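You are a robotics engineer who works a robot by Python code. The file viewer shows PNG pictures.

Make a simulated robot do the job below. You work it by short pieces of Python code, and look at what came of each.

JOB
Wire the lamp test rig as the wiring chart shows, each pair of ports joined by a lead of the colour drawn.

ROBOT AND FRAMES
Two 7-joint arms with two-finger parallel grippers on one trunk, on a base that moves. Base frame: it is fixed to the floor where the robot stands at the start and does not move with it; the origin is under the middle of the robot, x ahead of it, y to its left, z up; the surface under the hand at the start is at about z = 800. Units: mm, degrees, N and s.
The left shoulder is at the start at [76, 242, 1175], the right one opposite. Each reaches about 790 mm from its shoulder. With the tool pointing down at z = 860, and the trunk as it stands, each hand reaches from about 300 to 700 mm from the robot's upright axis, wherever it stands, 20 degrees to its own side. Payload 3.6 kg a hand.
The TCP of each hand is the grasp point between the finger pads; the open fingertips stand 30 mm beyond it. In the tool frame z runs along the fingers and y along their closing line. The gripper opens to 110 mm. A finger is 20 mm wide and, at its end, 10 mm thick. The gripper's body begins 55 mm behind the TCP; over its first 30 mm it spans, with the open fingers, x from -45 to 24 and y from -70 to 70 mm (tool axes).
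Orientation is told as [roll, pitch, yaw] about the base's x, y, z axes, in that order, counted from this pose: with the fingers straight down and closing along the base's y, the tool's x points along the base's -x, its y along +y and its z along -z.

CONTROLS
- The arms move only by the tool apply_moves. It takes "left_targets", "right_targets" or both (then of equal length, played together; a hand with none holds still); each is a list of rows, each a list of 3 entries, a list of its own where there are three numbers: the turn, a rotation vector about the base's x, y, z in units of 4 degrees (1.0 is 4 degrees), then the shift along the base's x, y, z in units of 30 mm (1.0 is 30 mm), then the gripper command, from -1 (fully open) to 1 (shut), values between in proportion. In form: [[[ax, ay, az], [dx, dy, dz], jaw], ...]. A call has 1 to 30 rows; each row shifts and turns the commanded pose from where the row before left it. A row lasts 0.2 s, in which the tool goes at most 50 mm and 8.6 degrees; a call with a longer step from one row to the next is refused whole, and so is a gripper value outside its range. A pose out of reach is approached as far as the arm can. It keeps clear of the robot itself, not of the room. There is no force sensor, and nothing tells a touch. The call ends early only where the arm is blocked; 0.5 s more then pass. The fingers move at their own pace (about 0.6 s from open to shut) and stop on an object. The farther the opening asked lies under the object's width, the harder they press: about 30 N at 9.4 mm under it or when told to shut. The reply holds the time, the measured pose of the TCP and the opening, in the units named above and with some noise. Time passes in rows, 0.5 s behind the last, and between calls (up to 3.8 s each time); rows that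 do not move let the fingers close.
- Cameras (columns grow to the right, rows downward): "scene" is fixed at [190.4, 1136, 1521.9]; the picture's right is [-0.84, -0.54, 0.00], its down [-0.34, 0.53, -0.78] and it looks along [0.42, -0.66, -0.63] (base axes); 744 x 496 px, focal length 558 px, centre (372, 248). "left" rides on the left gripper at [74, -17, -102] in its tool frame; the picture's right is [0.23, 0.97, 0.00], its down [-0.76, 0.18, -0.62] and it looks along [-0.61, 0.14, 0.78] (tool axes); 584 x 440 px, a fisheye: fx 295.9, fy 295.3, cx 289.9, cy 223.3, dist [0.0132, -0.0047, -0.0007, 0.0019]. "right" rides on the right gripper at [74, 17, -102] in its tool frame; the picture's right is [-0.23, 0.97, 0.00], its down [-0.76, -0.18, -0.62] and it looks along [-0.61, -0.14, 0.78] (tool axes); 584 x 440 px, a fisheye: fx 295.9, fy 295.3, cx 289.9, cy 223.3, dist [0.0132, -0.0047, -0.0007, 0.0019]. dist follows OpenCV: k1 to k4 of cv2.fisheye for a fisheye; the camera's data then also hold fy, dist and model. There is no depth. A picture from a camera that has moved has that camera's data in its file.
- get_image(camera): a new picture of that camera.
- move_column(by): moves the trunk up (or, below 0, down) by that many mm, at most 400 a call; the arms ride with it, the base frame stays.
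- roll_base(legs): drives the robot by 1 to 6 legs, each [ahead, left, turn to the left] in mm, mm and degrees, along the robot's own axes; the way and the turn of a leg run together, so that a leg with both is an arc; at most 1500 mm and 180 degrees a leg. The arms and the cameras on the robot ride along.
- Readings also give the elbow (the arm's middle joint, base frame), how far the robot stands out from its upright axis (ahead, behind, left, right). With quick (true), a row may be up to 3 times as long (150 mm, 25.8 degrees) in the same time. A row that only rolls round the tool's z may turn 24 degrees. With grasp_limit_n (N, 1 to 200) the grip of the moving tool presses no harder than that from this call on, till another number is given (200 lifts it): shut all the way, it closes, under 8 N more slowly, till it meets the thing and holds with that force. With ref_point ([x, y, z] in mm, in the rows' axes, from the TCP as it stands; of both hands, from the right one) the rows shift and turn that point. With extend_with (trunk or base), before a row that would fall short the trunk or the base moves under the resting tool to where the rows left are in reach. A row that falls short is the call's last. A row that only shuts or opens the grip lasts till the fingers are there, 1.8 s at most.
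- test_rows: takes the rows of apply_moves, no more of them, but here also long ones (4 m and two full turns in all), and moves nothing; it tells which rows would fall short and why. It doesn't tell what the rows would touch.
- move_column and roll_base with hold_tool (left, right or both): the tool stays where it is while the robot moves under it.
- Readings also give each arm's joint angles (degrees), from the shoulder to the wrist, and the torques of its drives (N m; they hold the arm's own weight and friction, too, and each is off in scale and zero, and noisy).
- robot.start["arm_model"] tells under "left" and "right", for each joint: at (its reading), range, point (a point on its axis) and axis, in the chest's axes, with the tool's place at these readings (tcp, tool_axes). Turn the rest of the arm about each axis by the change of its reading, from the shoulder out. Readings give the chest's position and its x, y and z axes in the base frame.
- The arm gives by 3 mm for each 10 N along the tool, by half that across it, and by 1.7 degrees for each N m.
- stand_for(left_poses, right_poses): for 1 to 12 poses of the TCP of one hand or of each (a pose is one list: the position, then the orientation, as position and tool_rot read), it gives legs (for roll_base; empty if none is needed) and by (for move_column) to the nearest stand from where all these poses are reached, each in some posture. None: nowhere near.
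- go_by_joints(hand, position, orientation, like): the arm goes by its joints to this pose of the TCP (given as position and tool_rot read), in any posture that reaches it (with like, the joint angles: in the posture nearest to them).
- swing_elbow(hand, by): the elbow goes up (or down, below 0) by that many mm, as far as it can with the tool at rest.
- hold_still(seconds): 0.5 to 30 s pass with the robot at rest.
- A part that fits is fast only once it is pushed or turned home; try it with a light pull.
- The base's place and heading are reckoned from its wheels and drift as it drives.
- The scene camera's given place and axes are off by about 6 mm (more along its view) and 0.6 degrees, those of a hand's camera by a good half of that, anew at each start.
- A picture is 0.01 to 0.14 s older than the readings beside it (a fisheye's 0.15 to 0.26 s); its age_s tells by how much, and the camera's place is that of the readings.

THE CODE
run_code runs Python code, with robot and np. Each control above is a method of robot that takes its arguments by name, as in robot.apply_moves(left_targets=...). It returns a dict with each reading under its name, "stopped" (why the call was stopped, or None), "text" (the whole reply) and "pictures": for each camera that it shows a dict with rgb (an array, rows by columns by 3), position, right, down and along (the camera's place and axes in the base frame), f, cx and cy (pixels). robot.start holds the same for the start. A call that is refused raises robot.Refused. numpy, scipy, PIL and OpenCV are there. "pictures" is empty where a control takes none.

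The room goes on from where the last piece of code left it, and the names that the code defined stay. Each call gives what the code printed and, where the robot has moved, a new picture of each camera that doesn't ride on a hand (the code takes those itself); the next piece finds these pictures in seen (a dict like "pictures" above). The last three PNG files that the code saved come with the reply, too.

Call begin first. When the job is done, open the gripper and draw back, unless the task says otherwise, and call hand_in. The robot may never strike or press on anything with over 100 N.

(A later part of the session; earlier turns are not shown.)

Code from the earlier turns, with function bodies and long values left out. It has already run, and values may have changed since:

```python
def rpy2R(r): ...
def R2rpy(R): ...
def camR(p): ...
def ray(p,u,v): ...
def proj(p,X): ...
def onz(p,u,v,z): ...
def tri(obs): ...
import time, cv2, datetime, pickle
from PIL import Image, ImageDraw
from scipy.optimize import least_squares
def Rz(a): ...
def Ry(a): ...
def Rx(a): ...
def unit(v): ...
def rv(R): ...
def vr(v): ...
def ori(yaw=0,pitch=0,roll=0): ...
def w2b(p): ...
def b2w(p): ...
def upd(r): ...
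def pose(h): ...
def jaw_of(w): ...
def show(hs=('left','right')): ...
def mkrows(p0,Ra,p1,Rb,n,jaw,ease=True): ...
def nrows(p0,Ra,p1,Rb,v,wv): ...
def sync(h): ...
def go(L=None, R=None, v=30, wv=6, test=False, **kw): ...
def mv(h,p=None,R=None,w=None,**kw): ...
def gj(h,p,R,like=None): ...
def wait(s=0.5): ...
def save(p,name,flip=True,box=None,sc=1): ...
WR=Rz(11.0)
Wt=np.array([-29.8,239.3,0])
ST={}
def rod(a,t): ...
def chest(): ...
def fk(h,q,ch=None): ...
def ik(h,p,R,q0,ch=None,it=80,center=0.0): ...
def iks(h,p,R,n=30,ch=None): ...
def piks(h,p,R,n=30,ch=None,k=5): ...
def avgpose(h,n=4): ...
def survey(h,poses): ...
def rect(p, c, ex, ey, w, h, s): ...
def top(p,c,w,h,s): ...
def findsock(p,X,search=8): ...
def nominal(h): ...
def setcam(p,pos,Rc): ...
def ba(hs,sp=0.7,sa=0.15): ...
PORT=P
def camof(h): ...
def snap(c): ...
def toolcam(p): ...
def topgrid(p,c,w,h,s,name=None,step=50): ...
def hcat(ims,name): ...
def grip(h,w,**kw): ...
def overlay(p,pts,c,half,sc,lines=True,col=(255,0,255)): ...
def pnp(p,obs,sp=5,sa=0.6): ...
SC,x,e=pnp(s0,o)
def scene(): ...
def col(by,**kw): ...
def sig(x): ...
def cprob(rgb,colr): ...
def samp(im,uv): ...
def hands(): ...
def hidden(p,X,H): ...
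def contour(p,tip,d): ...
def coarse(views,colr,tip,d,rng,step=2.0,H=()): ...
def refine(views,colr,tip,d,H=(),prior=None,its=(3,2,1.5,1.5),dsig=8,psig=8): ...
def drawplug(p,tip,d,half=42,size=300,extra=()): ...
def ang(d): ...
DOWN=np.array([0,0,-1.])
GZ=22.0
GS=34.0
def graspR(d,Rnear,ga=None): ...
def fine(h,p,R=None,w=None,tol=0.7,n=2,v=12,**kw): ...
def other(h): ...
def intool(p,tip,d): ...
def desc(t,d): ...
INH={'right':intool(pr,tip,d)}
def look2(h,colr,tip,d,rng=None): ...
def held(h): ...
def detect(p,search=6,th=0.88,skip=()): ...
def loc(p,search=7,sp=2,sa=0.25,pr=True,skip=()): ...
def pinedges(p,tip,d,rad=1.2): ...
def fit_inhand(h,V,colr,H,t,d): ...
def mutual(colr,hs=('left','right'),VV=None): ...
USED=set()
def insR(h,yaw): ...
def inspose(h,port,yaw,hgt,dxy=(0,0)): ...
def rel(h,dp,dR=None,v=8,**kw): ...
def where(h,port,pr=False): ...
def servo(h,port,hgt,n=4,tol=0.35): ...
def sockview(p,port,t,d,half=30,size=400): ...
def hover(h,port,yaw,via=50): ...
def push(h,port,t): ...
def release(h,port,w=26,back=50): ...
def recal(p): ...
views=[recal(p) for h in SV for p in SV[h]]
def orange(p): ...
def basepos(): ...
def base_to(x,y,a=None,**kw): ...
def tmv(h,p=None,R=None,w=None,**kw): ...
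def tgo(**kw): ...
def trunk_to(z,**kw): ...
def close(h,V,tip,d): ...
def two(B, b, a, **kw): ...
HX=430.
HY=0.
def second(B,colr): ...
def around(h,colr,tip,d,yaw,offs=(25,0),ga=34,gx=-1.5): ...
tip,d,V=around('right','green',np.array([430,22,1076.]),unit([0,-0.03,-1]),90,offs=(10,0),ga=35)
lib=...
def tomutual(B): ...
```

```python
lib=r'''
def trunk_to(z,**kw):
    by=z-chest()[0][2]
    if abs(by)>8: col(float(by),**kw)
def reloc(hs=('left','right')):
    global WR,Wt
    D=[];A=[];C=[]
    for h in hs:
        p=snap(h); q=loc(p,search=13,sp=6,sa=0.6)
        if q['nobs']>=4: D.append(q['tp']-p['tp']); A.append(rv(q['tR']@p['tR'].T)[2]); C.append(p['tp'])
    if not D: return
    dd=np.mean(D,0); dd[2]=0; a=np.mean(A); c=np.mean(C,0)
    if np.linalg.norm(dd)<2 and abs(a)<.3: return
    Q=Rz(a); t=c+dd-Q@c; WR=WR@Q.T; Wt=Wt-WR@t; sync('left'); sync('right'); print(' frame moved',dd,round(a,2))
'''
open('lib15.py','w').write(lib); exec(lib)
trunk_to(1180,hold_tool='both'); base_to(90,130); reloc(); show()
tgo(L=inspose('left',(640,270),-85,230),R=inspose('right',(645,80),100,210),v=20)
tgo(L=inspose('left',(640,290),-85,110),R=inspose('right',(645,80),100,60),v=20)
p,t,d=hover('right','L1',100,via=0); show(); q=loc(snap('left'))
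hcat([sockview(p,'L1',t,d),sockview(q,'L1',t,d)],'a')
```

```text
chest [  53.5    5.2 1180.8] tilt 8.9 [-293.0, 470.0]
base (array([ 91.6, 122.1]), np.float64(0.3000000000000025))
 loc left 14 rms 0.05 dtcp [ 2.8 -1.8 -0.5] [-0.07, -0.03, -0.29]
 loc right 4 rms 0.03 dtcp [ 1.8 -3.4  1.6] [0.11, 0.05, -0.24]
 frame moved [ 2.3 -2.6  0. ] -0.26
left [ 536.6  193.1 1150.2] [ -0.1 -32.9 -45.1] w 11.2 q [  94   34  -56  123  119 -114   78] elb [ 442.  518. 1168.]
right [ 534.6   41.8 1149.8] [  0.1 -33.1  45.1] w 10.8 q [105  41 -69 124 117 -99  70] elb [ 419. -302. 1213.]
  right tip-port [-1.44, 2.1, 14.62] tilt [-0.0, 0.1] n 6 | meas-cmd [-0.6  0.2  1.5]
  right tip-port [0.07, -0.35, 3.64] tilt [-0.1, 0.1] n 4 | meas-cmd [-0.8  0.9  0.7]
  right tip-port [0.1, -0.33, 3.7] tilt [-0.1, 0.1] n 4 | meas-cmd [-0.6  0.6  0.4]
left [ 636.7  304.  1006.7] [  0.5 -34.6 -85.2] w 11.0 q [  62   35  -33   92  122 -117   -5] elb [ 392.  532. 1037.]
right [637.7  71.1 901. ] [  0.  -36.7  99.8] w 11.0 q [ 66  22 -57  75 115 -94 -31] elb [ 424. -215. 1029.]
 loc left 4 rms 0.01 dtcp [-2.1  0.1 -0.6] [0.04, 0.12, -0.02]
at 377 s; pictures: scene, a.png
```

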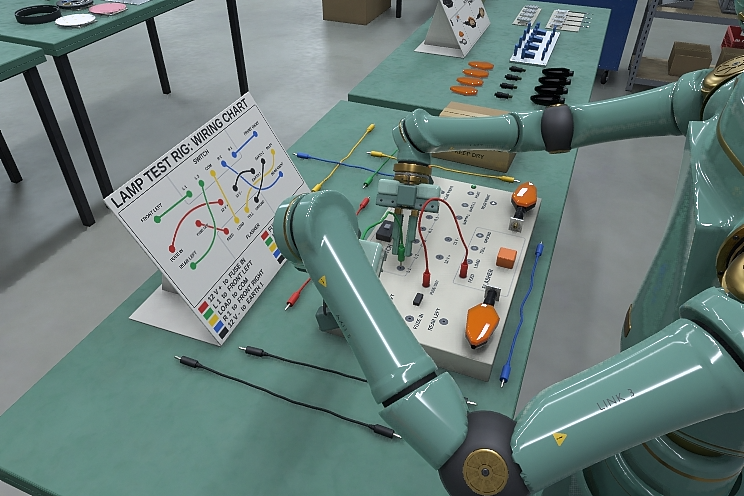

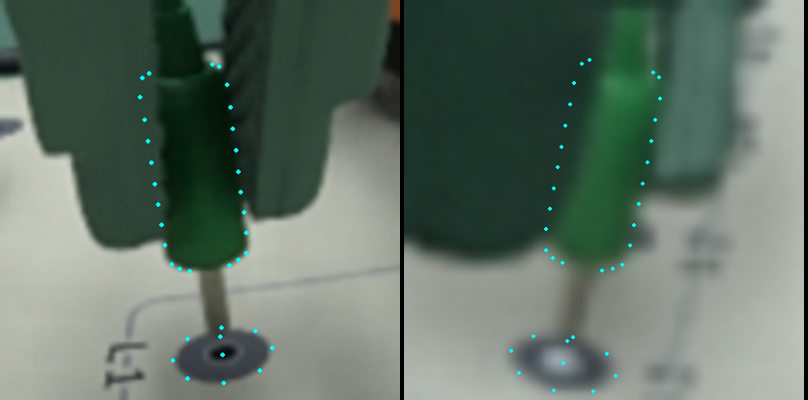

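```python
ok,ims=push('right','L1',t)
if ok:
    release('right','L1'); rel('right',np.array([0,-50,70.]),v=15); sync('right'); tmv('right',[600,-120,1060],ori(80,-25))
    p,t,d=hover('left','FRONT LEFT',-85,via=70); ims.append(sockview(p,'FRONT LEFT',t,d)); show()
hcat(ims,'a')
```

```text
aim -4.5  right tip-port [0.2, 0.11, -3.41] tilt [0.0, 0.2] n 4 | meas-cmd [-1.7  1.   1.2]
 aim -11  right tip-port [0.45, -0.02, -9.3] tilt [0.1, 0.2] n 4 | meas-cmd [-0.5  0.2  1.6]
 aim -18  right tip-port [0.55, -0.05, -12.26] tilt [0.1, 0.5] n 4 | meas-cmd [-0.5  0.3  3.8]
 aim -21.5  right tip-port [0.09, 0.41, -16.42] tilt [0.2, 0.4] n 3 | meas-cmd [-1.4  1.5  4.9]
 aim -23.5  right tip-port [0.18, 0.39, -16.36] tilt [0.0, 0.6] n 3 | meas-cmd [-1.2  1.5  6.8]
 pull  right tip-port [0.11, 0.34, -16.44] tilt [-0.2, -0.0] n 3 | meas-cmd [-1.1  1.9 -1.5]
 rest  right tip-port [0.54, 0.02, -16.25] tilt [-0.1, 0.2] n 4 | meas-cmd [-1.3  1.7  0.2]
  left tip-port [-1.91, 2.46, 15.53] tilt [0.2, -0.0] n 4 | meas-cmd [-0.9  1.1  0.4]
  left tip-port [-0.16, -0.36, 3.59] tilt [0.0, 0.0] n 2 | meas-cmd [-0.9  1.   0.9]
  left tip-port [0.48, -0.12, 4.28] tilt [0.1, -0.0] n 2 | meas-cmd [0.3 1.6 0.9]
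  left tip-port [-0.43, 0.11, 3.4] tilt [-0.0, 0.0] n 2 | meas-cmd [0.1 1.9 0.8]
  left tip-port [0.21, 0.18, 4.04] tilt [0.0, 0.1] n 2 | meas-cmd [-1.4  3.2  0.5]
left [636.9 204.6 900.3] [  0.6 -34.6 -85.3] w 11.0 q [  52   20  -36   87   99 -106  -12] elb [389. 455. 973.]
right [ 599.1 -120.8 1061. ] [  0.1 -25.   80.1] w 26.2 q [  83   55  -58  100  135 -110    0] elb [ 362. -359. 1137.]
at 400 s; pictures: scene, a.png
```

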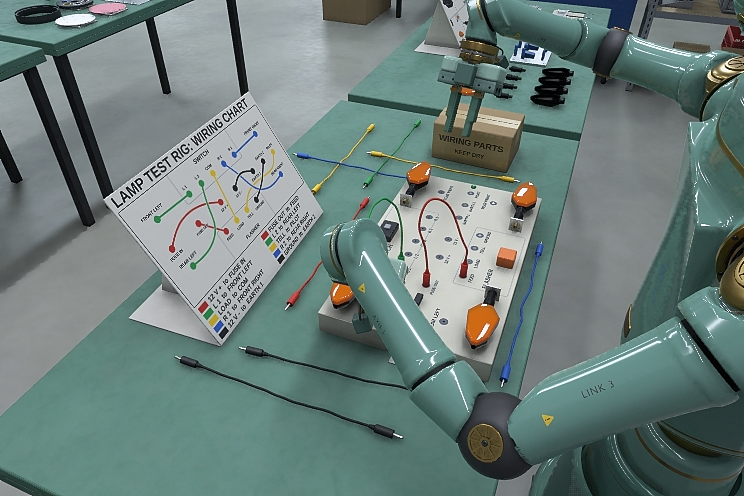

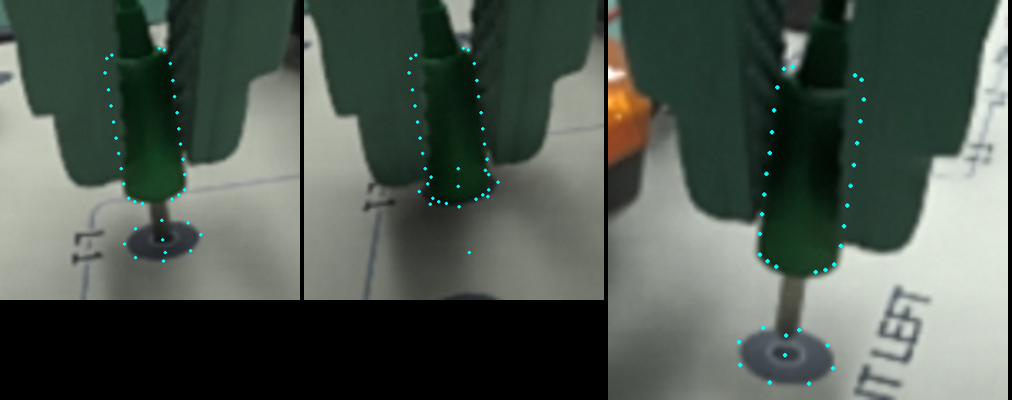

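```python
ZB=PORT['COM'][2]; OS=4; OC=np.array([576.,0,ZB]); OW,OH=520,300
a=(np.arange(OW*OS)-(OW*OS-1)/2)/OS; b=(np.arange(OH*OS)-(OH*OS-1)/2)/OS
OX=OC+a[None,:,None]*np.array([0,-1,0])+b[:,None,None]*np.array([-1,0,0])
stack=[];wts=[]
for p0 in views:
    q,_,_=pnp(p0,p0['obs'],2,.3); im=top(q,OC,OW,OH,OS).astype(np.float32).mean(2)
    Xs=OX[::8,::8]; uv=proj(q,Xs); vis=(np.hypot(uv[...,0]-290,uv[...,1]-223)<305)&(uv[...,1]>3)&(uv[...,1]<436)&(uv[...,0]>3)&(uv[...,0]<580)&~hidden(q,Xs,[(p0['tp'],p0['tR'],w) for w in (100,110,122)])
    v=Xs-q['position']; D=np.linalg.norm(v,axis=-1); w=vis*(np.abs(v[...,2])/D/D*200)**4
    w=w*cv2.erode(vis.astype(np.uint8),np.ones((5,5),np.uint8))
    bg=cv2.GaussianBlur(cv2.dilate(im,np.ones((31,31),np.uint8)),(0,0),10)
    stack.append(im/np.maximum(bg,1)); wts.append(cv2.resize(w.astype(np.float32),im.shape[::-1])*(bg>110))
stack=np.array(stack); wts=np.array(wts); ORTHO=((stack*wts).sum(0)/np.maximum(wts.sum(0),1e-9)).astype(np.float32); del stack,wts
Image.fromarray(np.clip(ORTHO*255,0,255).astype(np.uint8)).resize((1300,750)).save('a.png')
```

```text
at 400 s; pictures: a.png
```

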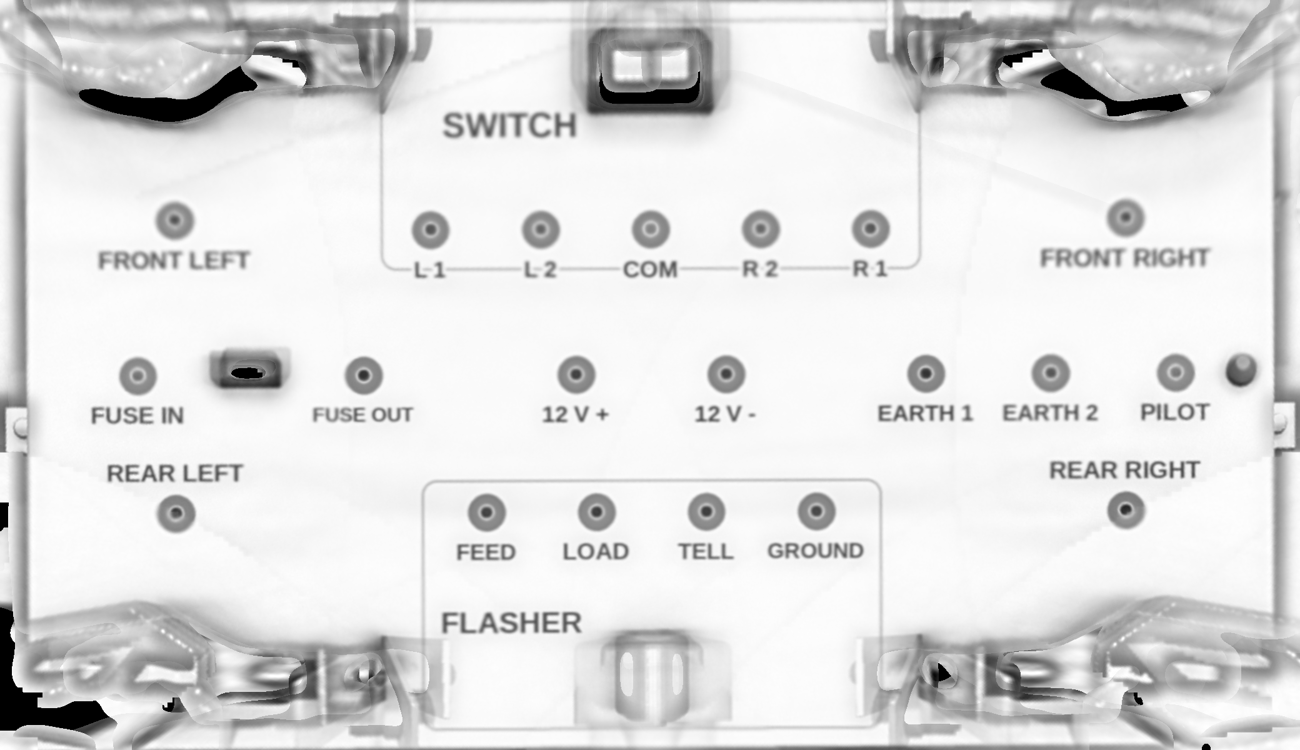

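```python
lib=r'''
LMP=[(118,260),(172,260),(228,260),(112,415),(165,415),(128,473),(175,473),(222,473),(335,414),(392,414),(430,270),(540,270),(650,270),(760,270),(870,270),(575,414),(725,414),(898,413),(952,413),(1022,412),(1078,412),(1175,412),(1070,470),(1125,470),(1178,470),(1062,258),(1125,258),(1188,258),(486,552),(596,552),(706,551),(790,550),(842,550),(466,125),(510,125),(552,125),(464,623),(512,623),(560,623),(392,260),(910,259),(433,490),(871,489)]
LM={'m%d'%i:np.array([576+150-(v+.5)/2.5,260-(u+.5)/2.5,ZB]) for i,(u,v) in enumerate(LMP)}
def findlm(p,X,search):
    J=np.array([proj(p,X+[0,-1,0])-proj(p,X),proj(p,X+[-1,0,0])-proj(p,X)]).T; C=np.linalg.inv(J.T@J)*0.7**2; ev,U=np.linalg.eigh(C)
    if ev.max()>2.2**2: return None,0
    C=U@np.diag(np.maximum(ev-.45**2,.01))@U.T*OS**2; g=np.stack(np.meshgrid(np.arange(-16,17),np.arange(-16,17)),-1); K=np.exp(-.5*((g@np.linalg.inv(C))*g).sum(-1)); K/=K.sum()
    u=(260-X[1])*OS-.5; v=(726-X[0])*OS-.5; T=cv2.filter2D(cv2.getRectSubPix(ORTHO,(88+32,60+32),(u,v)),-1,K.astype(np.float32))[16:-16,16:-16]
    im=top(p,X,22+2*search,15+2*search,OS).astype(np.float32).mean(2); res=cv2.matchTemplate(im,T,cv2.TM_CCOEFF_NORMED)
    j,i=np.unravel_index(res.argmax(),res.shape)
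    if min(i,j)==0 or i==res.shape[1]-1 or j==res.shape[0]-1: return None,0
    di=(res[j,i-1]-res[j,i+1])/(2*(res[j,i-1]-2*res[j,i]+res[j,i+1])-1e-12); dj=(res[j-1,i]-res[j+1,i])/(2*(res[j-1,i]-2*res[j,i]+res[j+1,i])-1e-12)
    return X+[-(j+dj-search*OS)/OS,-(i+di-search*OS)/OS,0],float(res[j,i])
def detect(p,search=6,th=0.88,skip=()):
    o={}; search=int(search)
    for k,v in {**PORT,**LM}.items():
        if k in skip or k in USED or (v-p['position'])@p['along']<20: continue
        uv=proj(p,v)
        if not(8<uv[0]<p['rgb'].shape[1]-8 and 8<uv[1]<p['rgb'].shape[0]-8): continue
        X,sc=findsock(p,v,search) if k in PORT else findlm(p,v,search)
        if sc>(th if k in PORT else 0.82): o[k]=proj(p,X)
    return o
def pnp(p,obs,sp=5,sa=0.6):
    A={**PORT,**LM}; X=np.array([A[k] for k in obs]); U=np.array(list(obs.values())); Rc=camR(p); sg=np.array([.15 if k in PORT else .25 for k in obs])[:,None]
    f=lambda x: np.r_[((proj(setcam(p,p['position']+x[:3],vr(x[3:])@Rc),X)-U)/sg).ravel(),x[:3]/sp,x[3:]/sa]
    x=least_squares(f,np.zeros(6),loss='soft_l1',f_scale=2).x; x=least_squares(f,x,loss='cauchy',f_scale=2.5).x
    return setcam(p,p['position']+x[:3],vr(x[3:])@Rc),x,float(np.median(np.abs(f(x)[:-6]))*0.2)
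'''
open('lib16.py','w').write(lib); exec(lib)
p,t,d=where('left','FRONT LEFT',pr=True)
A_={**PORT,**LM}; print({k:np.round(v-proj(p,A_[k]),1).tolist() for k,v in p['obs'].items()})
q=loc(snap('right')); print({k:np.round(v-proj(q,A_[k]),1).tolist() for k,v in q['obs'].items()})
```

```text
loc left 11 rms 0.03 dtcp [-0.4  0.7 -0.6] [-0.07, 0.04, 0.07]
  left tip-port [0.29, 0.41, 4.2] tilt [0.1, -0.0] n 11 | meas-cmd [-1.4  3.2  0.5]
{'FUSE IN': [0.1, -0.0], 'REAR LEFT': [-0.1, 0.0], 'm2': [-0.0, -0.0], 'm3': [-0.0, 0.0], 'm4': [-0.0, 0.0], 'm5': [0.0, 0.0], 'm6': [-0.0, 0.0], 'm7': [0.1, -0.0], 'm8': [-0.3, 0.1], 'm36': [0.1, -0.0], 'm37': [0.1, -0.1]}
 loc right 35 rms 0.04 dtcp [-0.7 -0.1 -0.3] [0.02, 0.06, 0.07]
{'L2': [0.0, -0.0], 'R1': [-0.0, 0.0], '12V-': [-0.0, -0.0], 'LOAD': [0.0, -0.0], 'TELL': [0.0, -0.0], 'GROUND': [0.1, -0.1], 'COM': [0.0, 0.0], 'R2': [-0.0, 0.0], '12V+': [-0.1, 0.0], 'm4': [-0.2, 0.1], 'm6': [-0.0, -0.2], 'm7': [-0.1, 0.1], 'm8': [-0.2, -0.0], 'm9': [0.0, 0.2], 'm10': [-0.1, 0.1], 'm11': [-0.1, -0.1], 'm12': [0.0, -0.1], 'm13': [0.0, -0.0], 'm14': [0.0, 0.0], 'm15': [-0.1, -0.0], 'm16': [-0.0, -0.0], 'm17': [-0.0, 0.0], 'm28': [0.0, 0.1], 'm29': [0.1, 0.0], 'm30': [0.0, -0.0], 'm31': [-0.0, -0.0], 'm32': [-0.1, -0.0], 'm33': [0.1, 0.0], 'm34': [0.1, 0.0], 'm35': [0.3, -0.1], 'm36': [-0.0, 0.1], 'm37': [0.1, 0.0], 'm38': [0.2, -0.1], 'm40': [0.1, 0.1], 'm42': [-0.1, 0.0]}
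at 400 s; pictures: none, as the robot has not moved
```

```python
ok,ims=push('left','FRONT LEFT',t)
if ok:
    release('left','FRONT LEFT'); rel('left',np.array([0,60,70.]),v=15); sync('left'); tmv('left',[560,360,1080],ori(-80,-20)); tmv('left',[400,580,1100],ori(-60,0),44)
hcat(ims,'a')
```

```text
aim -4.5  left tip-port [-0.24, 0.15, -3.77] tilt [-0.1, -0.1] n 8 | meas-cmd [-2.3  1.7  1.2]
 aim -11  left tip-port [-0.17, 0.19, -9.52] tilt [-0.1, -0.1] n 8 | meas-cmd [-0.2  2.7  2.8]
 aim -18  left tip-port [-0.14, 0.13, -14.4] tilt [0.1, -0.3] n 7 | meas-cmd [-1.   2.3  4.5]
 aim -21.5  left tip-port [-0.16, -0.06, -15.26] tilt [0.1, -0.5] n 7 | meas-cmd [-0.3  1.6  6. ]
 pull  left tip-port [-0.16, 0.1, -15.21] tilt [0.1, 0.1] n 7 | meas-cmd [-0.3  1.1 -1.4]
 rest  left tip-port [-0.15, 0.1, -15.26] tilt [-0.0, -0.1] n 7 | meas-cmd [-0.1  1.2  0.3]
at 417 s; pictures: scene, a.png
```

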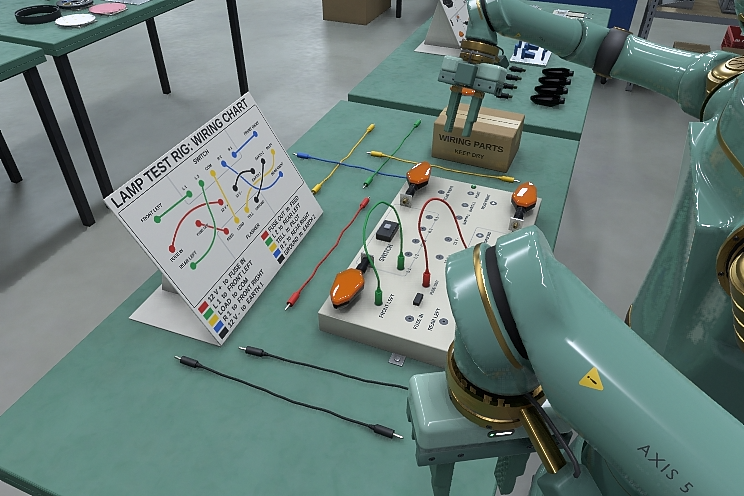

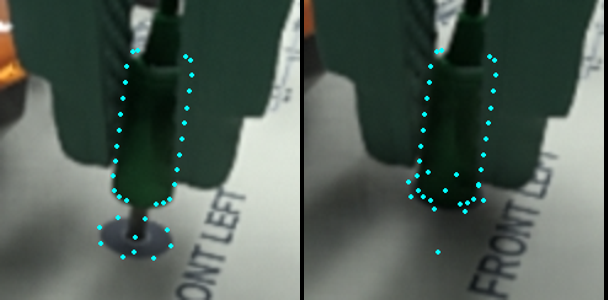

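```python
bp,_=basepos()
for uv in [(624,325),(635,295),(660,235),(678,170),(690,125),(630,350)]:
    dr=ray(SC,*uv); print(uv,[(SC['position']+dr*(bp[1]+dy-SC['position'][1])/dr[1]-[bp[0],0,0]).round()[[0,2]].tolist() for dy in (-60,0,60)])
print('edge',onz(SC,495,495,802),onz(SC,580,140,802))
def chest_at(x,y,a=0,z=1180,tilt=8.9,cx=58): return np.array([x,y,0])+Rz(a)@[cx,2,z], Rz(a)@Ry(tilt)
for b_ in [(150,100,0),(170,100,0),(150,80,15),(150,60,25)]:
    q,e,m,PP=ik('right',np.array([802.5,-139,833]),ori(90,0),[85,11,-90,54,109,-96,-17],ch=chest_at(*b_)); print(b_,q.round(),round(e,1),PP[3].round())
```

```text
(624, 325) [[142.0, 825.0], [154.0, 879.0], [165.0, 933.0]]
(635, 295) [[144.0, 895.0], [155.0, 943.0], [167.0, 992.0]]
(660, 235) [[143.0, 1018.0], [155.0, 1057.0], [166.0, 1096.0]]
(678, 170) [[153.0, 1128.0], [164.0, 1158.0], [175.0, 1189.0]]
(690, 125) [[160.0, 1194.0], [170.0, 1219.0], [180.0, 1245.0]]
(630, 350) [[118.0, 771.0], [131.0, 829.0], [145.0, 888.0]]
edge [374.4 428.6 802. ] [ 377.9 -649.3  802. ]
(150, 100, 0) [ 83.  14. -84.  29. 108. -92. -47.] 0.0 [ 526. -185. 1093.]
(170, 100, 0) [ 82.  22. -86.  45. 108. -92. -38.] 0.0 [ 536. -227. 1091.]
(150, 80, 15) [ 80.  46. -87.  65. 109. -89. -30.] 0.0 [ 557. -271. 1102.]
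(150, 60, 25) [ 78.  62. -88.  77. 109. -85. -25.] 0.0 [ 577. -295. 1117.]
at 417 s; pictures: none, as the robot has not moved
```

```python
lib=r'''
def seeplug(h,colr,c,yaw,rng=(14,14,0),z=808.3):
    p=snap(h); d=Rz(yaw)@[-1,0,0]; tip=np.array([c[0],c[1],z])+30*d
    tip,sc=coarse([p],colr,tip,d,rng)
    tip,d,info=refine([p],colr,tip,d,hands(),prior=lambda a,b:[((a-30*b)[2]-z)/.2,b[2]*57.3/.5])
    c=tip-30*d; y=np.degrees(np.arctan2(-d[1],-d[0])); y=yaw+(y-yaw+180)%360-180; print(' plug centre',c,'yaw %.1f'%y,info,round(sc,2))
    return c,y,drawplug(p,tip,d,half=60,size=360),sc
def pickplug(h,c,yaw,w=26):
    fine(h,np.r_[c[:2],852],ori(yaw,0),w,v=12); fine(h,np.r_[c[:2],833.3],v=6,n=1); print(' at',pose(h)[0])
    grip(h,0); print(' width',ST[h+'_width']); assert 9.5<ST[h+'_width']<13
    sync(h); rel(h,np.array([0,0,40.]),v=8)
'''
open('lib17.py','w').write(lib); exec(lib)
tmv('left',[400,580,1130],ori(-60,0))
tmv('right',[640,-130,1060],ori(90,0),40)
base_to(165,90)
tmv('right',[802,-139,980],ori(90,0),40); tmv('right',[802,-139,890],v=20); wait(); show(['right'])
c,yw,im,sc=seeplug('right','red',(802.5,-139),90); hcat([im],'a')
```

```text
base (array([166.5,  91.7]), np.float64(0.437429498557238))
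right [ 800.6 -139.6  888.8] [ 0.1  0.3 90. ] w 40.1 q [  80   21  -66   49  101 -110  -30] elb [ 524. -232. 1092.]
 plug centre [ 803.9 -139.4  808.2] yaw 90.1 {'n': [26], 'rms': 0.31, 'b': [-0.21]} 0.98
at 424 s; pictures: scene, a.png
```

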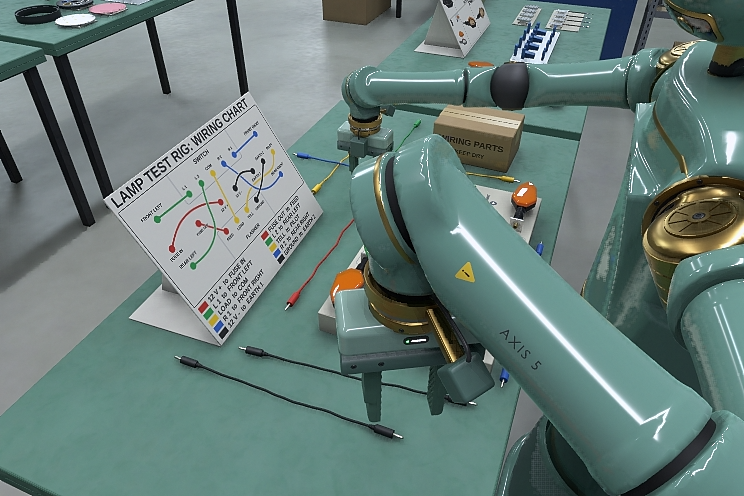

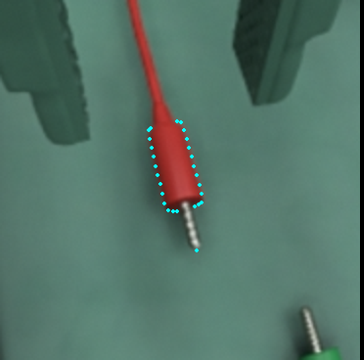

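```python
pickplug('right',c,yw)
tmv('right',[790,-120,980],ori(90,0),v=15); tmv('right',[760,-110,1110],v=15)
col(290); show(['right'])
if pose('right')[0][2]>1380:
    tmv('right',[620,-110,1420],v=20)
    base_to(0,0)
    lib=r'''
def first(B,colr,drop=0):
    A=other(B); s=1 if B=='left' else -1
    two(B,(85,1125,-34),(-85,1430-drop,0)); mv(B,w=44); wait(3)
    tip,d,info,V=look2(B,colr,np.array([HX,HY-s*8,1073.]),DOWN,(26,36,26)); ims=[drawplug(p,tip,d) for p in V]
    if info['sc']>0.6:
        tip,d,V=around(B,colr,tip,d,-90*s); ims+=[drawplug(p,tip,d) for p in V]
    else: ims+=[p['rgb'][::-1,::-1] for p in V]
    hcat(ims,'a'); return tip,d,V
'''
    open('lib18.py','w').write(lib); exec(lib)
    tip,d,V=first('left','red')
```

```text
at [ 805.6 -140.   833.2]
 width 11.1
chest [ 168.9   93.  1471. ] tilt 0.5 [-585.0, 178.0]
right [ 759.8 -108.9 1398.3] [ 0.   0.  90.2] w 11.1 q [  96   14  -70   39  128 -137  -14] elb [ 494. -194. 1511.]
base (array([-0.5,  4.6]), np.float64(0.13742949855723907))
Traceback (most recent call last):
  File "code54", line 19, in <module>
    tip,d,V=first('left','red')
            ~~~~~^^^^^^^^^^^^^^
RuntimeError: left hand would fall short: row 20, 21, 22, 23, 24, 25 (row 20: joint 1, 2 at its end (1 is at the shoulder); short by 19.0 mm and 2.0 degrees; another posture of the arm reaches the last pose; with extend_with the robot looks for a place from which the rows are in reach)
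at 443 s; pictures: scene
```

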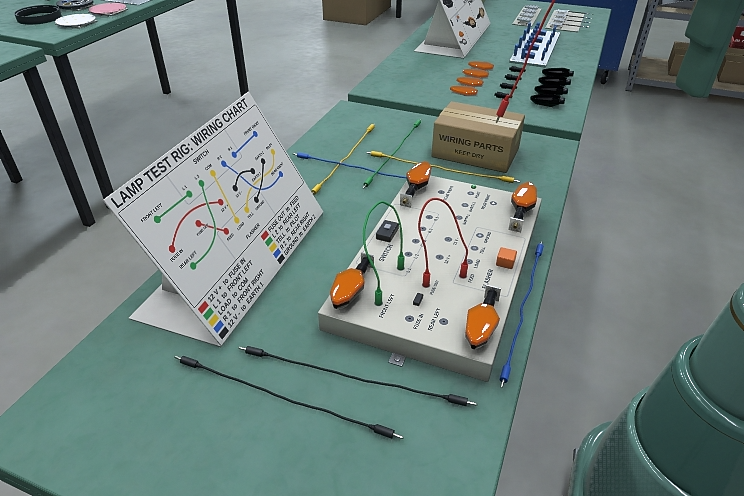

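```python
show()
q,e,m,PP=ik('left',np.array([380,380,1300.]),ori(-70,-20),[80,50,-70,100,120,-100,0],center=1); print(q.round(),e,m,PP[3])
```

```text
left [ 306.   458.  1420.4] [  0.1  -0.3 -60.2] w 44.1 q [  12  117   -6  113  150 -103  -10] elb [  24.  524. 1619.]
right [ 454.2 -200.9 1423.2] [ 0.1 -0.2 90. ] w 11.1 q [ 100   39  -78   93  150 -137   18] elb [ 279. -414. 1525.]
[ 63.  82. -60. 111. 130. -96. -14.] 1.0675276123848518e-07 33.43976396716069 [  89.9  548.4 1456.7]
at 443 s; pictures: none, as the robot has not moved
```

```python
q,e,m,PP=ik('left',np.array([430,300,1300.]),ori(-70,-20),[80,50,-70,100,120,-100,0],center=1); print(q.round(),e,m,PP[3])
gj('left',[430,300,1300],ori(-70,-20),like=q); show(['left'])
tip,d,V=first('left','red')
```

```text
[ 74.  67. -69. 107. 125. -96.  -2.] 1.1005644121166602e-11 36.902115197832956 [ 167.6  518.5 1442.5]
left [ 429.5  299.1 1300.1] [ -0.1 -20.  -70. ] w 44.1 q [ 75  67 -69 108 126 -97  -1] elb [ 171.  522. 1441.]
 plug [ 433.5  -18.5 1070.8] [0.5, -3.0] {'n': [24, 26], 'rms': 0.48, 'b': [-0.07, -0.22], 'sc': 0.94}
 plug [ 433.5  -15.3 1070.3] [1.1, -1.7] {'n': [26, 26], 'rms': 0.39, 'b': [0.0, -0.19], 'sc': 0.96}
 plug [ 432.5  -15.6 1070.2] [0.5, -2.4] {'n': [26, 26], 'rms': 0.52, 'b': [0.1, -0.29], 'sc': 0.94}
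 in tool tip [18.   0.3 51.3] ang 33.5 side -0.5 G [-0.8  0.6 23. ]
at 463 s; pictures: scene, a.png
```

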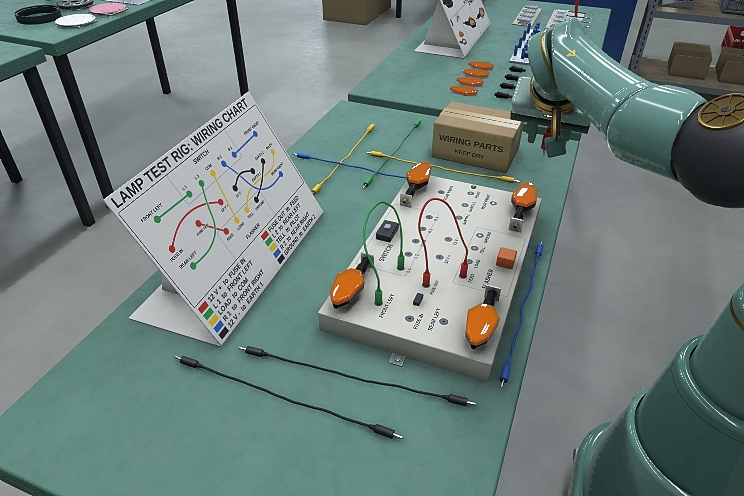

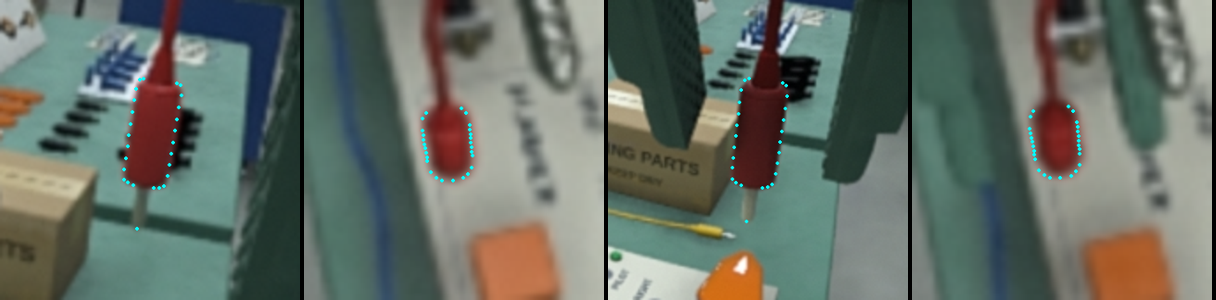

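```python
lib=r'''
def swap(B):
    A=other(B)
    two(B,(50,1160,-28),(-135,1350,-20)); two(B,(80,1265,-15),(-150,1245,-45)); two(B,(90,1380,0),(-35,1140,-70))
    grip(A,44); wait(1)
'''
open('lib19.py','w').write(lib); exec(lib)
close('left',V,tip,d); swap('left'); tip,d,V=second('left','red')
```

```text
closed left 10.7
 plug [ 430.1   24.8 1070.9] [-0.3, 11.2] {'n': [26, 24], 'rms': 0.38, 'b': [-0.16, -0.26], 'sc': 0.95}
 plug [ 430.2   26.2 1071. ] [0.3, 11.9] {'n': [26, 26], 'rms': 0.33, 'b': [-0.12, -0.39], 'sc': 0.96}
 plug [ 429.2   25.7 1072. ] [0.1, 8.9] {'n': [26, 26], 'rms': 0.38, 'b': [-0.07, -0.31], 'sc': 0.95}
 in tool tip [19.   0.4 50.2] ang 37.1 side 0.4 G [-1.6  0.2 23. ]
at 480 s; pictures: scene, a.png
```

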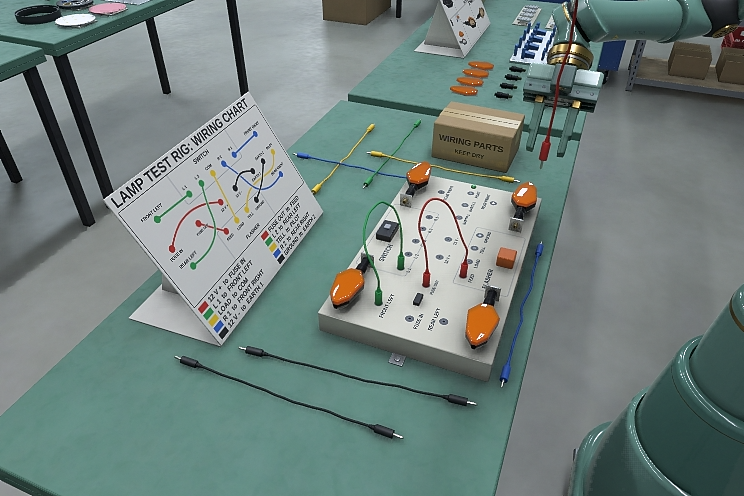

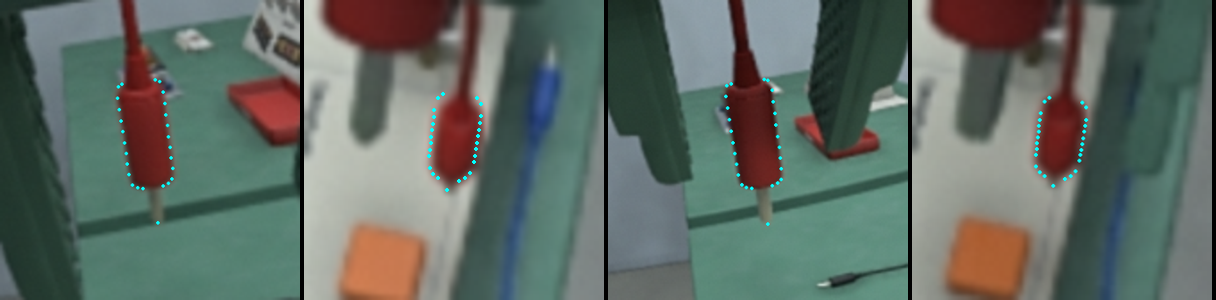

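```python
tip,d,V=around('right','red',tip,d,90,offs=(0,),ga=31)
t,dd=intool(V[0],tip,d); G=t-GS*dd
if abs(G[0]+1.5)<3 and abs(G[2]-22)<3:
    close('right',V,tip,d); tomutual('left'); VV=mutual('red')
```

```text
plug [ 430.4   26.2 1070.7] [0.9, 14.1] {'n': [26, 25], 'rms': 0.34, 'b': [-0.08, -0.36], 'sc': 0.97}
 in tool tip [15.5 -0.2 53.3] ang 25.6 side -0.4 G [ 0.9  0.  22.6]
 closed right 10.7
 loc left 46 rms 0.04 dtcp [-0.6  1.1 -0.1] [-0.02, -0.04, -0.1]
 loc right 46 rms 0.03 dtcp [-0.5  0.4  0.4] [0.06, 0.1, 0.06]
left {'n': [8, 13], 'rms': 0.5, 'b': [0.11, -0.15], 'pin': [4, 5]} tip [18.2 -0.  51.8] ang 33.7 side -0.3
right {'n': [10, 12], 'rms': 0.17, 'b': [-0.42, -0.04], 'pin': [4, 5]} tip [16.6  0.3 53.2] ang 30.7 side -0.3
at 489 s; pictures: scene, a.png
```

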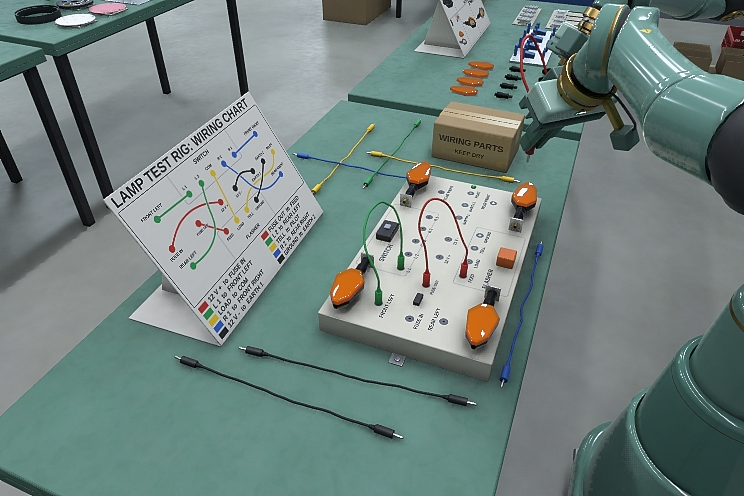

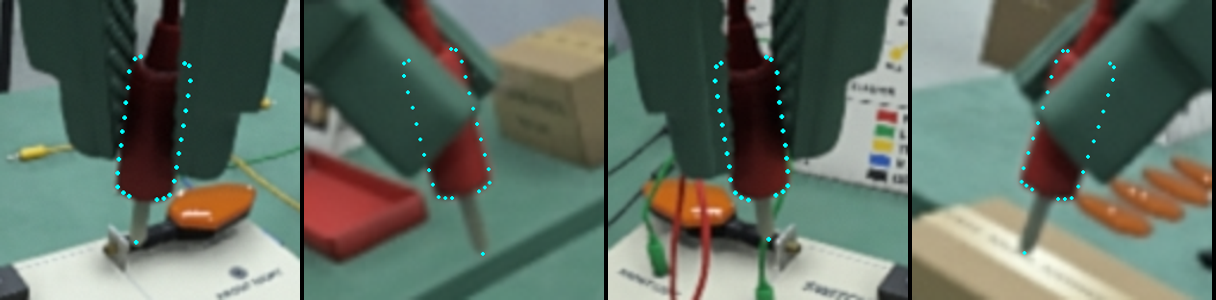

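```python
trunk_to(1180,hold_tool='both'); base_to(50,90); reloc()
tgo(L=inspose('left',(580,220),-80,240),R=inspose('right',(585,25),90,220),v=20)
tgo(L=inspose('left',(580,230),-80,150),R=inspose('right',(580,22),90,60),v=15)
p,t,d=hover('right','12V+',90,via=0); show(); q=loc(snap('left'))
hcat([sockview(p,'12V+',t,d),p['rgb'][::-1,::-1]],'a')
```

```text
chest [  56.4    2.5 1179.9] tilt 8.9 [-293.0, 470.0]
base (array([49.1, 91.9]), np.float64(0.23742949855723872))
 loc left 39 rms 0.03 dtcp [-1.4  1.4 -0.2] [-0.0, 0.09, 0.01]
 loc right 26 rms 0.03 dtcp [-1.2  0.2  2.3] [-0.12, 0.15, -0.01]
  right tip-port [0.31, 0.62, 13.48] tilt [0.1, -0.1] n 22 | meas-cmd [ 1.9  0.3 -0.2]
  right tip-port [0.44, 0.25, 4.93] tilt [0.1, -0.1] n 23 | meas-cmd [1.  1.4 1.1]
  right tip-port [-0.22, -0.2, 3.96] tilt [0.1, -0.1] n 23 | meas-cmd [0.9 0.  0.2]
left [ 577.6  241.6 1049.3] [  0.5 -33.6 -80.6] w 10.7 q [  77   43  -54   99  125 -100    2] elb [ 361.  524. 1105.]
right [576.7  15.7 903.4] [  0.2 -30.5  90. ] w 10.7 q [  50   15  -32   88  101 -120   -8] elb [ 341. -218.  962.]
 loc left 24 rms 0.04 dtcp [-1.6  0.2 -1. ] [0.11, -0.01, 0.05]
at 505 s; pictures: scene, a.png
```

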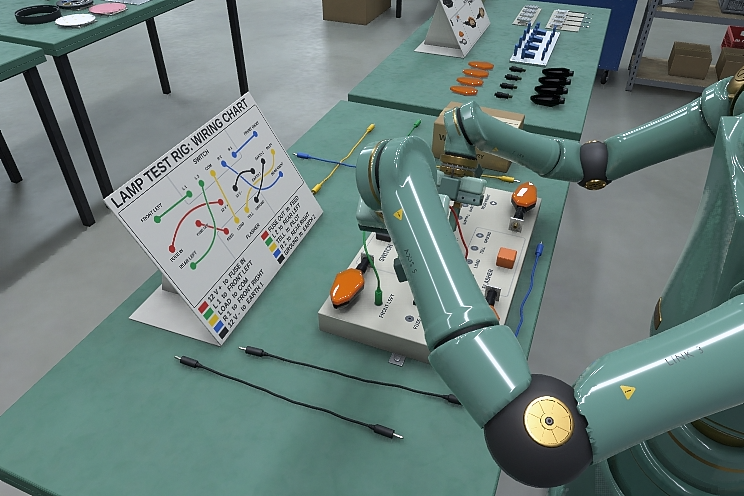

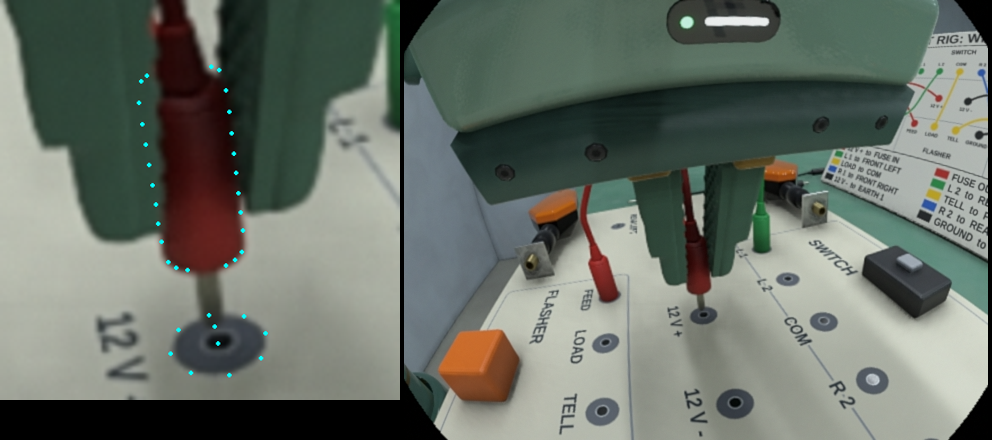

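```python
lib=r'''
def elbow(h,z):
    by=z-ST[h+'_elbow'][2]
    if abs(by)>20: upd(robot.swing_elbow(hand=h,by=float(by))); sync(h)
def hover(h,port,yaw,via=50,ez=1090):
    if via: tmv(h,*inspose(h,port,yaw,via),v=15)
    if ST[h+'_elbow'][2]<ez-20: elbow(h,ez)
    tmv(h,*inspose(h,port,yaw,14),v=12); wait(); return servo(h,port,4)
def push(h,port,t):
    z0=t[2]-PORT[port][2]; ims=[]; zs=[]
    for aim in (-4.5,-11,-18,-21.5,-23.5):
        rel(h,np.array([0,0,aim-z0]),v=3); z0=aim; wait(0.5); print(' aim',aim,end=''); p,t,d=where(h,port); z=t[2]-PORT[port][2]; zs.append(z)
        if aim>-12 and z-aim>(3 if aim>-5 else 4.5):
            print(' NOT ENTERED'); ims.append(sockview(p,port,t,d,size=300)); rel(h,np.array([0,0,5-aim]),v=3); return False,ims
    ims.append(sockview(p,port,t,d,size=300))
    if z>-14.5 or abs(zs[-1]-zs[-2])>1.0: print(' NOT SEATED'); rel(h,np.array([0,0,z-z0]),v=3); return False,ims
    rel(h,np.array([0,0,z-z0+1.3]),v=3); wait(); print(' pull',end=''); p,t,d=where(h,port)
    rel(h,np.array([0,0,-6.3]),v=3); rel(h,np.array([0,0,4.5]),v=3)
    return True,ims
'''
open('lib20.py','w').write(lib); exec(lib)
ok,ims=push('right','12V+',t)
if ok:
    release('right','12V+'); rel('right',np.array([0,-50,70.]),v=15); sync('right'); tmv('right',[560,-140,1050],ori(85,-30))
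    p,t,d=hover('left','FUSE IN',-78,via=70); ims.append(sockview(p,'FUSE IN',t,d)); show(); ims.append(snap('right')['rgb'][::-1,::-1])
hcat(ims,'a')
```

```text
aim -4.5  right tip-port [0.24, -0.44, -3.55] tilt [0.3, -0.1] n 22 | meas-cmd [ 1.6  0.1 -0.3]
 aim -11  right tip-port [0.25, -0.37, -8.93] tilt [0.6, -0.0] n 21 | meas-cmd [2.4 1.1 1.2]
 aim -18  right tip-port [0.29, -0.25, -14.63] tilt [0.4, -0.0] n 21 | meas-cmd [2.8 0.6 4.5]
 aim -21.5  right tip-port [0.29, -0.19, -15.53] tilt [0.4, 0.3] n 21 | meas-cmd [ 2.9 -1.2  6. ]
 aim -23.5  right tip-port [0.3, -0.17, -15.55] tilt [0.4, 0.4] n 21 | meas-cmd [ 2.9 -1.3  8. ]
 pull  right tip-port [0.27, -0.23, -15.55] tilt [0.2, -0.3] n 21 | meas-cmd [ 3.1 -0.7 -1.2]
  left tip-port [-0.04, 1.42, 15.09] tilt [0.2, 0.1] n 17 | meas-cmd [1.1 1.7 0.5]
  left tip-port [-0.18, -0.52, 3.16] tilt [0.2, 0.1] n 12 | meas-cmd [1.3 0.7 0.8]
  left tip-port [0.08, 0.97, 5.46] tilt [0.2, 0.1] n 13 | meas-cmd [1.  2.2 1.5]
  left tip-port [-0.03, -0.45, 3.94] tilt [0.2, 0.1] n 12 | meas-cmd [0.8 1.7 1.2]
  left tip-port [0.17, 0.53, 3.32] tilt [0.2, 0.1] n 12 | meas-cmd [1.8 1.4 0.5]
left [574.3 218.  901.5] [  0.7 -33.7 -78.5] w 10.7 q [ 67  43 -67  97 105 -75 -11] elb [ 340.  521. 1057.]
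right [ 561.5 -139.5 1050.4] [  0.1 -30.2  85.1] w 26.0 q [  64   42  -31   98  136 -130    6] elb [ 337. -353. 1061.]
at 529 s; pictures: scene, a.png
```

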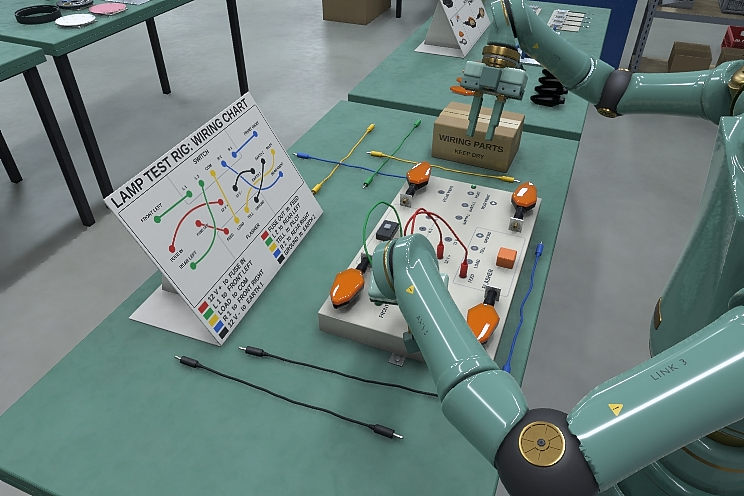

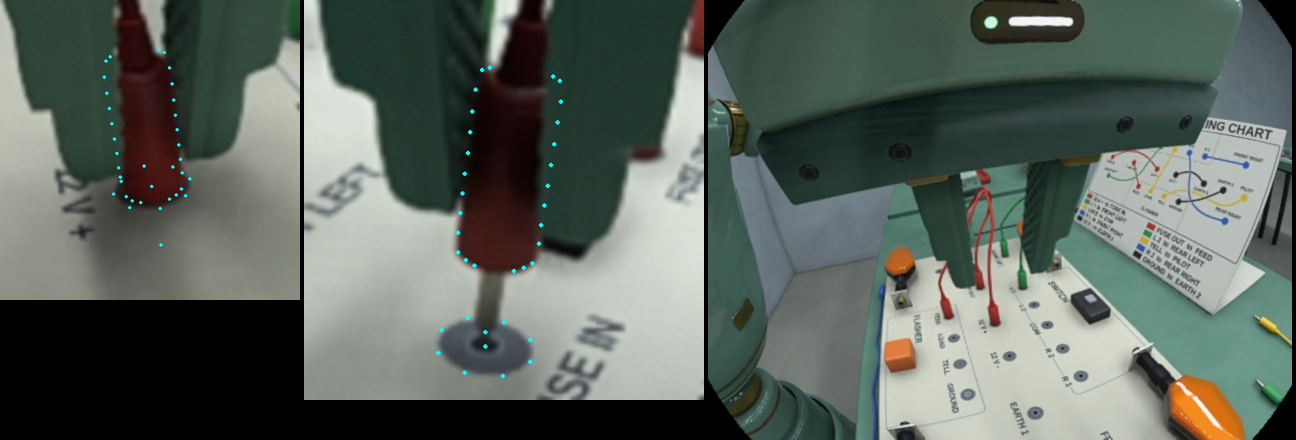

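```python
ok,ims=push('left','FUSE IN',t)
if ok:
    release('left','FUSE IN'); rel('left',np.array([-10,60,70.]),v=15); sync('left'); tmv('left',[520,360,1040],ori(-70,-25)); wait(); ims.append(snap('left')['rgb'][::-1,::-1]); tmv('left',[380,450,1000],ori(-50,-10),44); show()
hcat(ims,'a')
```

```text
aim -4.5  left tip-port [-0.01, 0.21, -3.82] tilt [0.2, -0.1] n 12 | meas-cmd [1.1 0.8 0.8]
 aim -11  left tip-port [0.01, 0.2, -8.91] tilt [0.1, -0.0] n 9 | meas-cmd [ 1.6 -0.1  3.5]
 aim -18  left tip-port [0.05, 0.18, -13.7] tilt [0.3, -0.2] n 9 | meas-cmd [1.6 1.2 4.4]
 aim -21.5  left tip-port [0.11, 0.08, -15.52] tilt [0.3, -0.5] n 8 | meas-cmd [1.2 2.  5.8]
 aim -23.5  left tip-port [0.11, 0.1, -15.52] tilt [0.5, -0.6] n 8 | meas-cmd [1.  2.  7.7]
 pull  left tip-port [0.07, 0.2, -15.49] tilt [0.2, -0.0] n 9 | meas-cmd [ 1.2  1.6 -1.3]
left [376.1 449.7 999.4] [ -0.  -10.4 -50.1] w 43.7 q [ 76  97 -66 138 122 -94  19] elb [ 119.  645. 1192.]
right [ 559.4 -139.6 1051.3] [  0.1 -30.3  85.1] w 26.0 q [  64   42  -31   98  136 -130    6] elb [ 336. -354. 1061.]
at 545 s; pictures: scene, a.png
```

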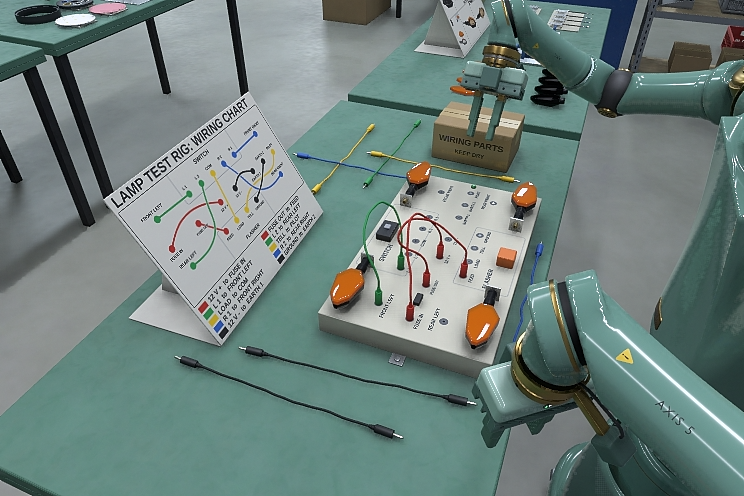

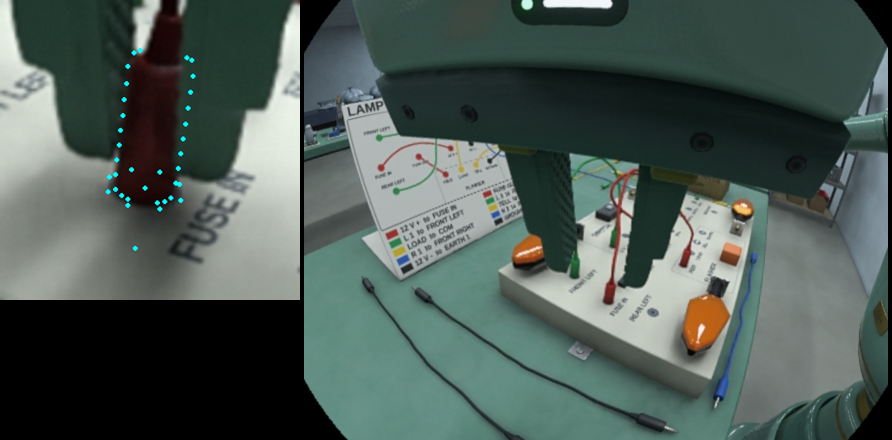

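```python
tmv('left',[420,420,1130],ori(-60,-10)); tmv('right',[540,-140,1100],ori(60,-15))
base_to(165,-110)
tmv('right',[800,-290,1000],ori(0,-10),110); tmv('right',[815,-305,900],ori(0,-20),v=20); wait(); p=snap('right'); show(['right'])
hcat([top(p,[x,y,805],60,60,6) for x,y in ((928,-281),(825,-282),(821,-358))],'a'); save(p,'b',sc=1.5)
```

```text
base (array([ 168.2, -118.4]), np.float64(-0.062570501442762))
right [ 814.9 -303.3  899. ] [ -0.  -19.9  -0.3] w 109.9 q [ 73  25 -63  72  80 -97  70] elb [ 512. -467. 1062.]
at 555 s; pictures: scene, a.png, b.png
```

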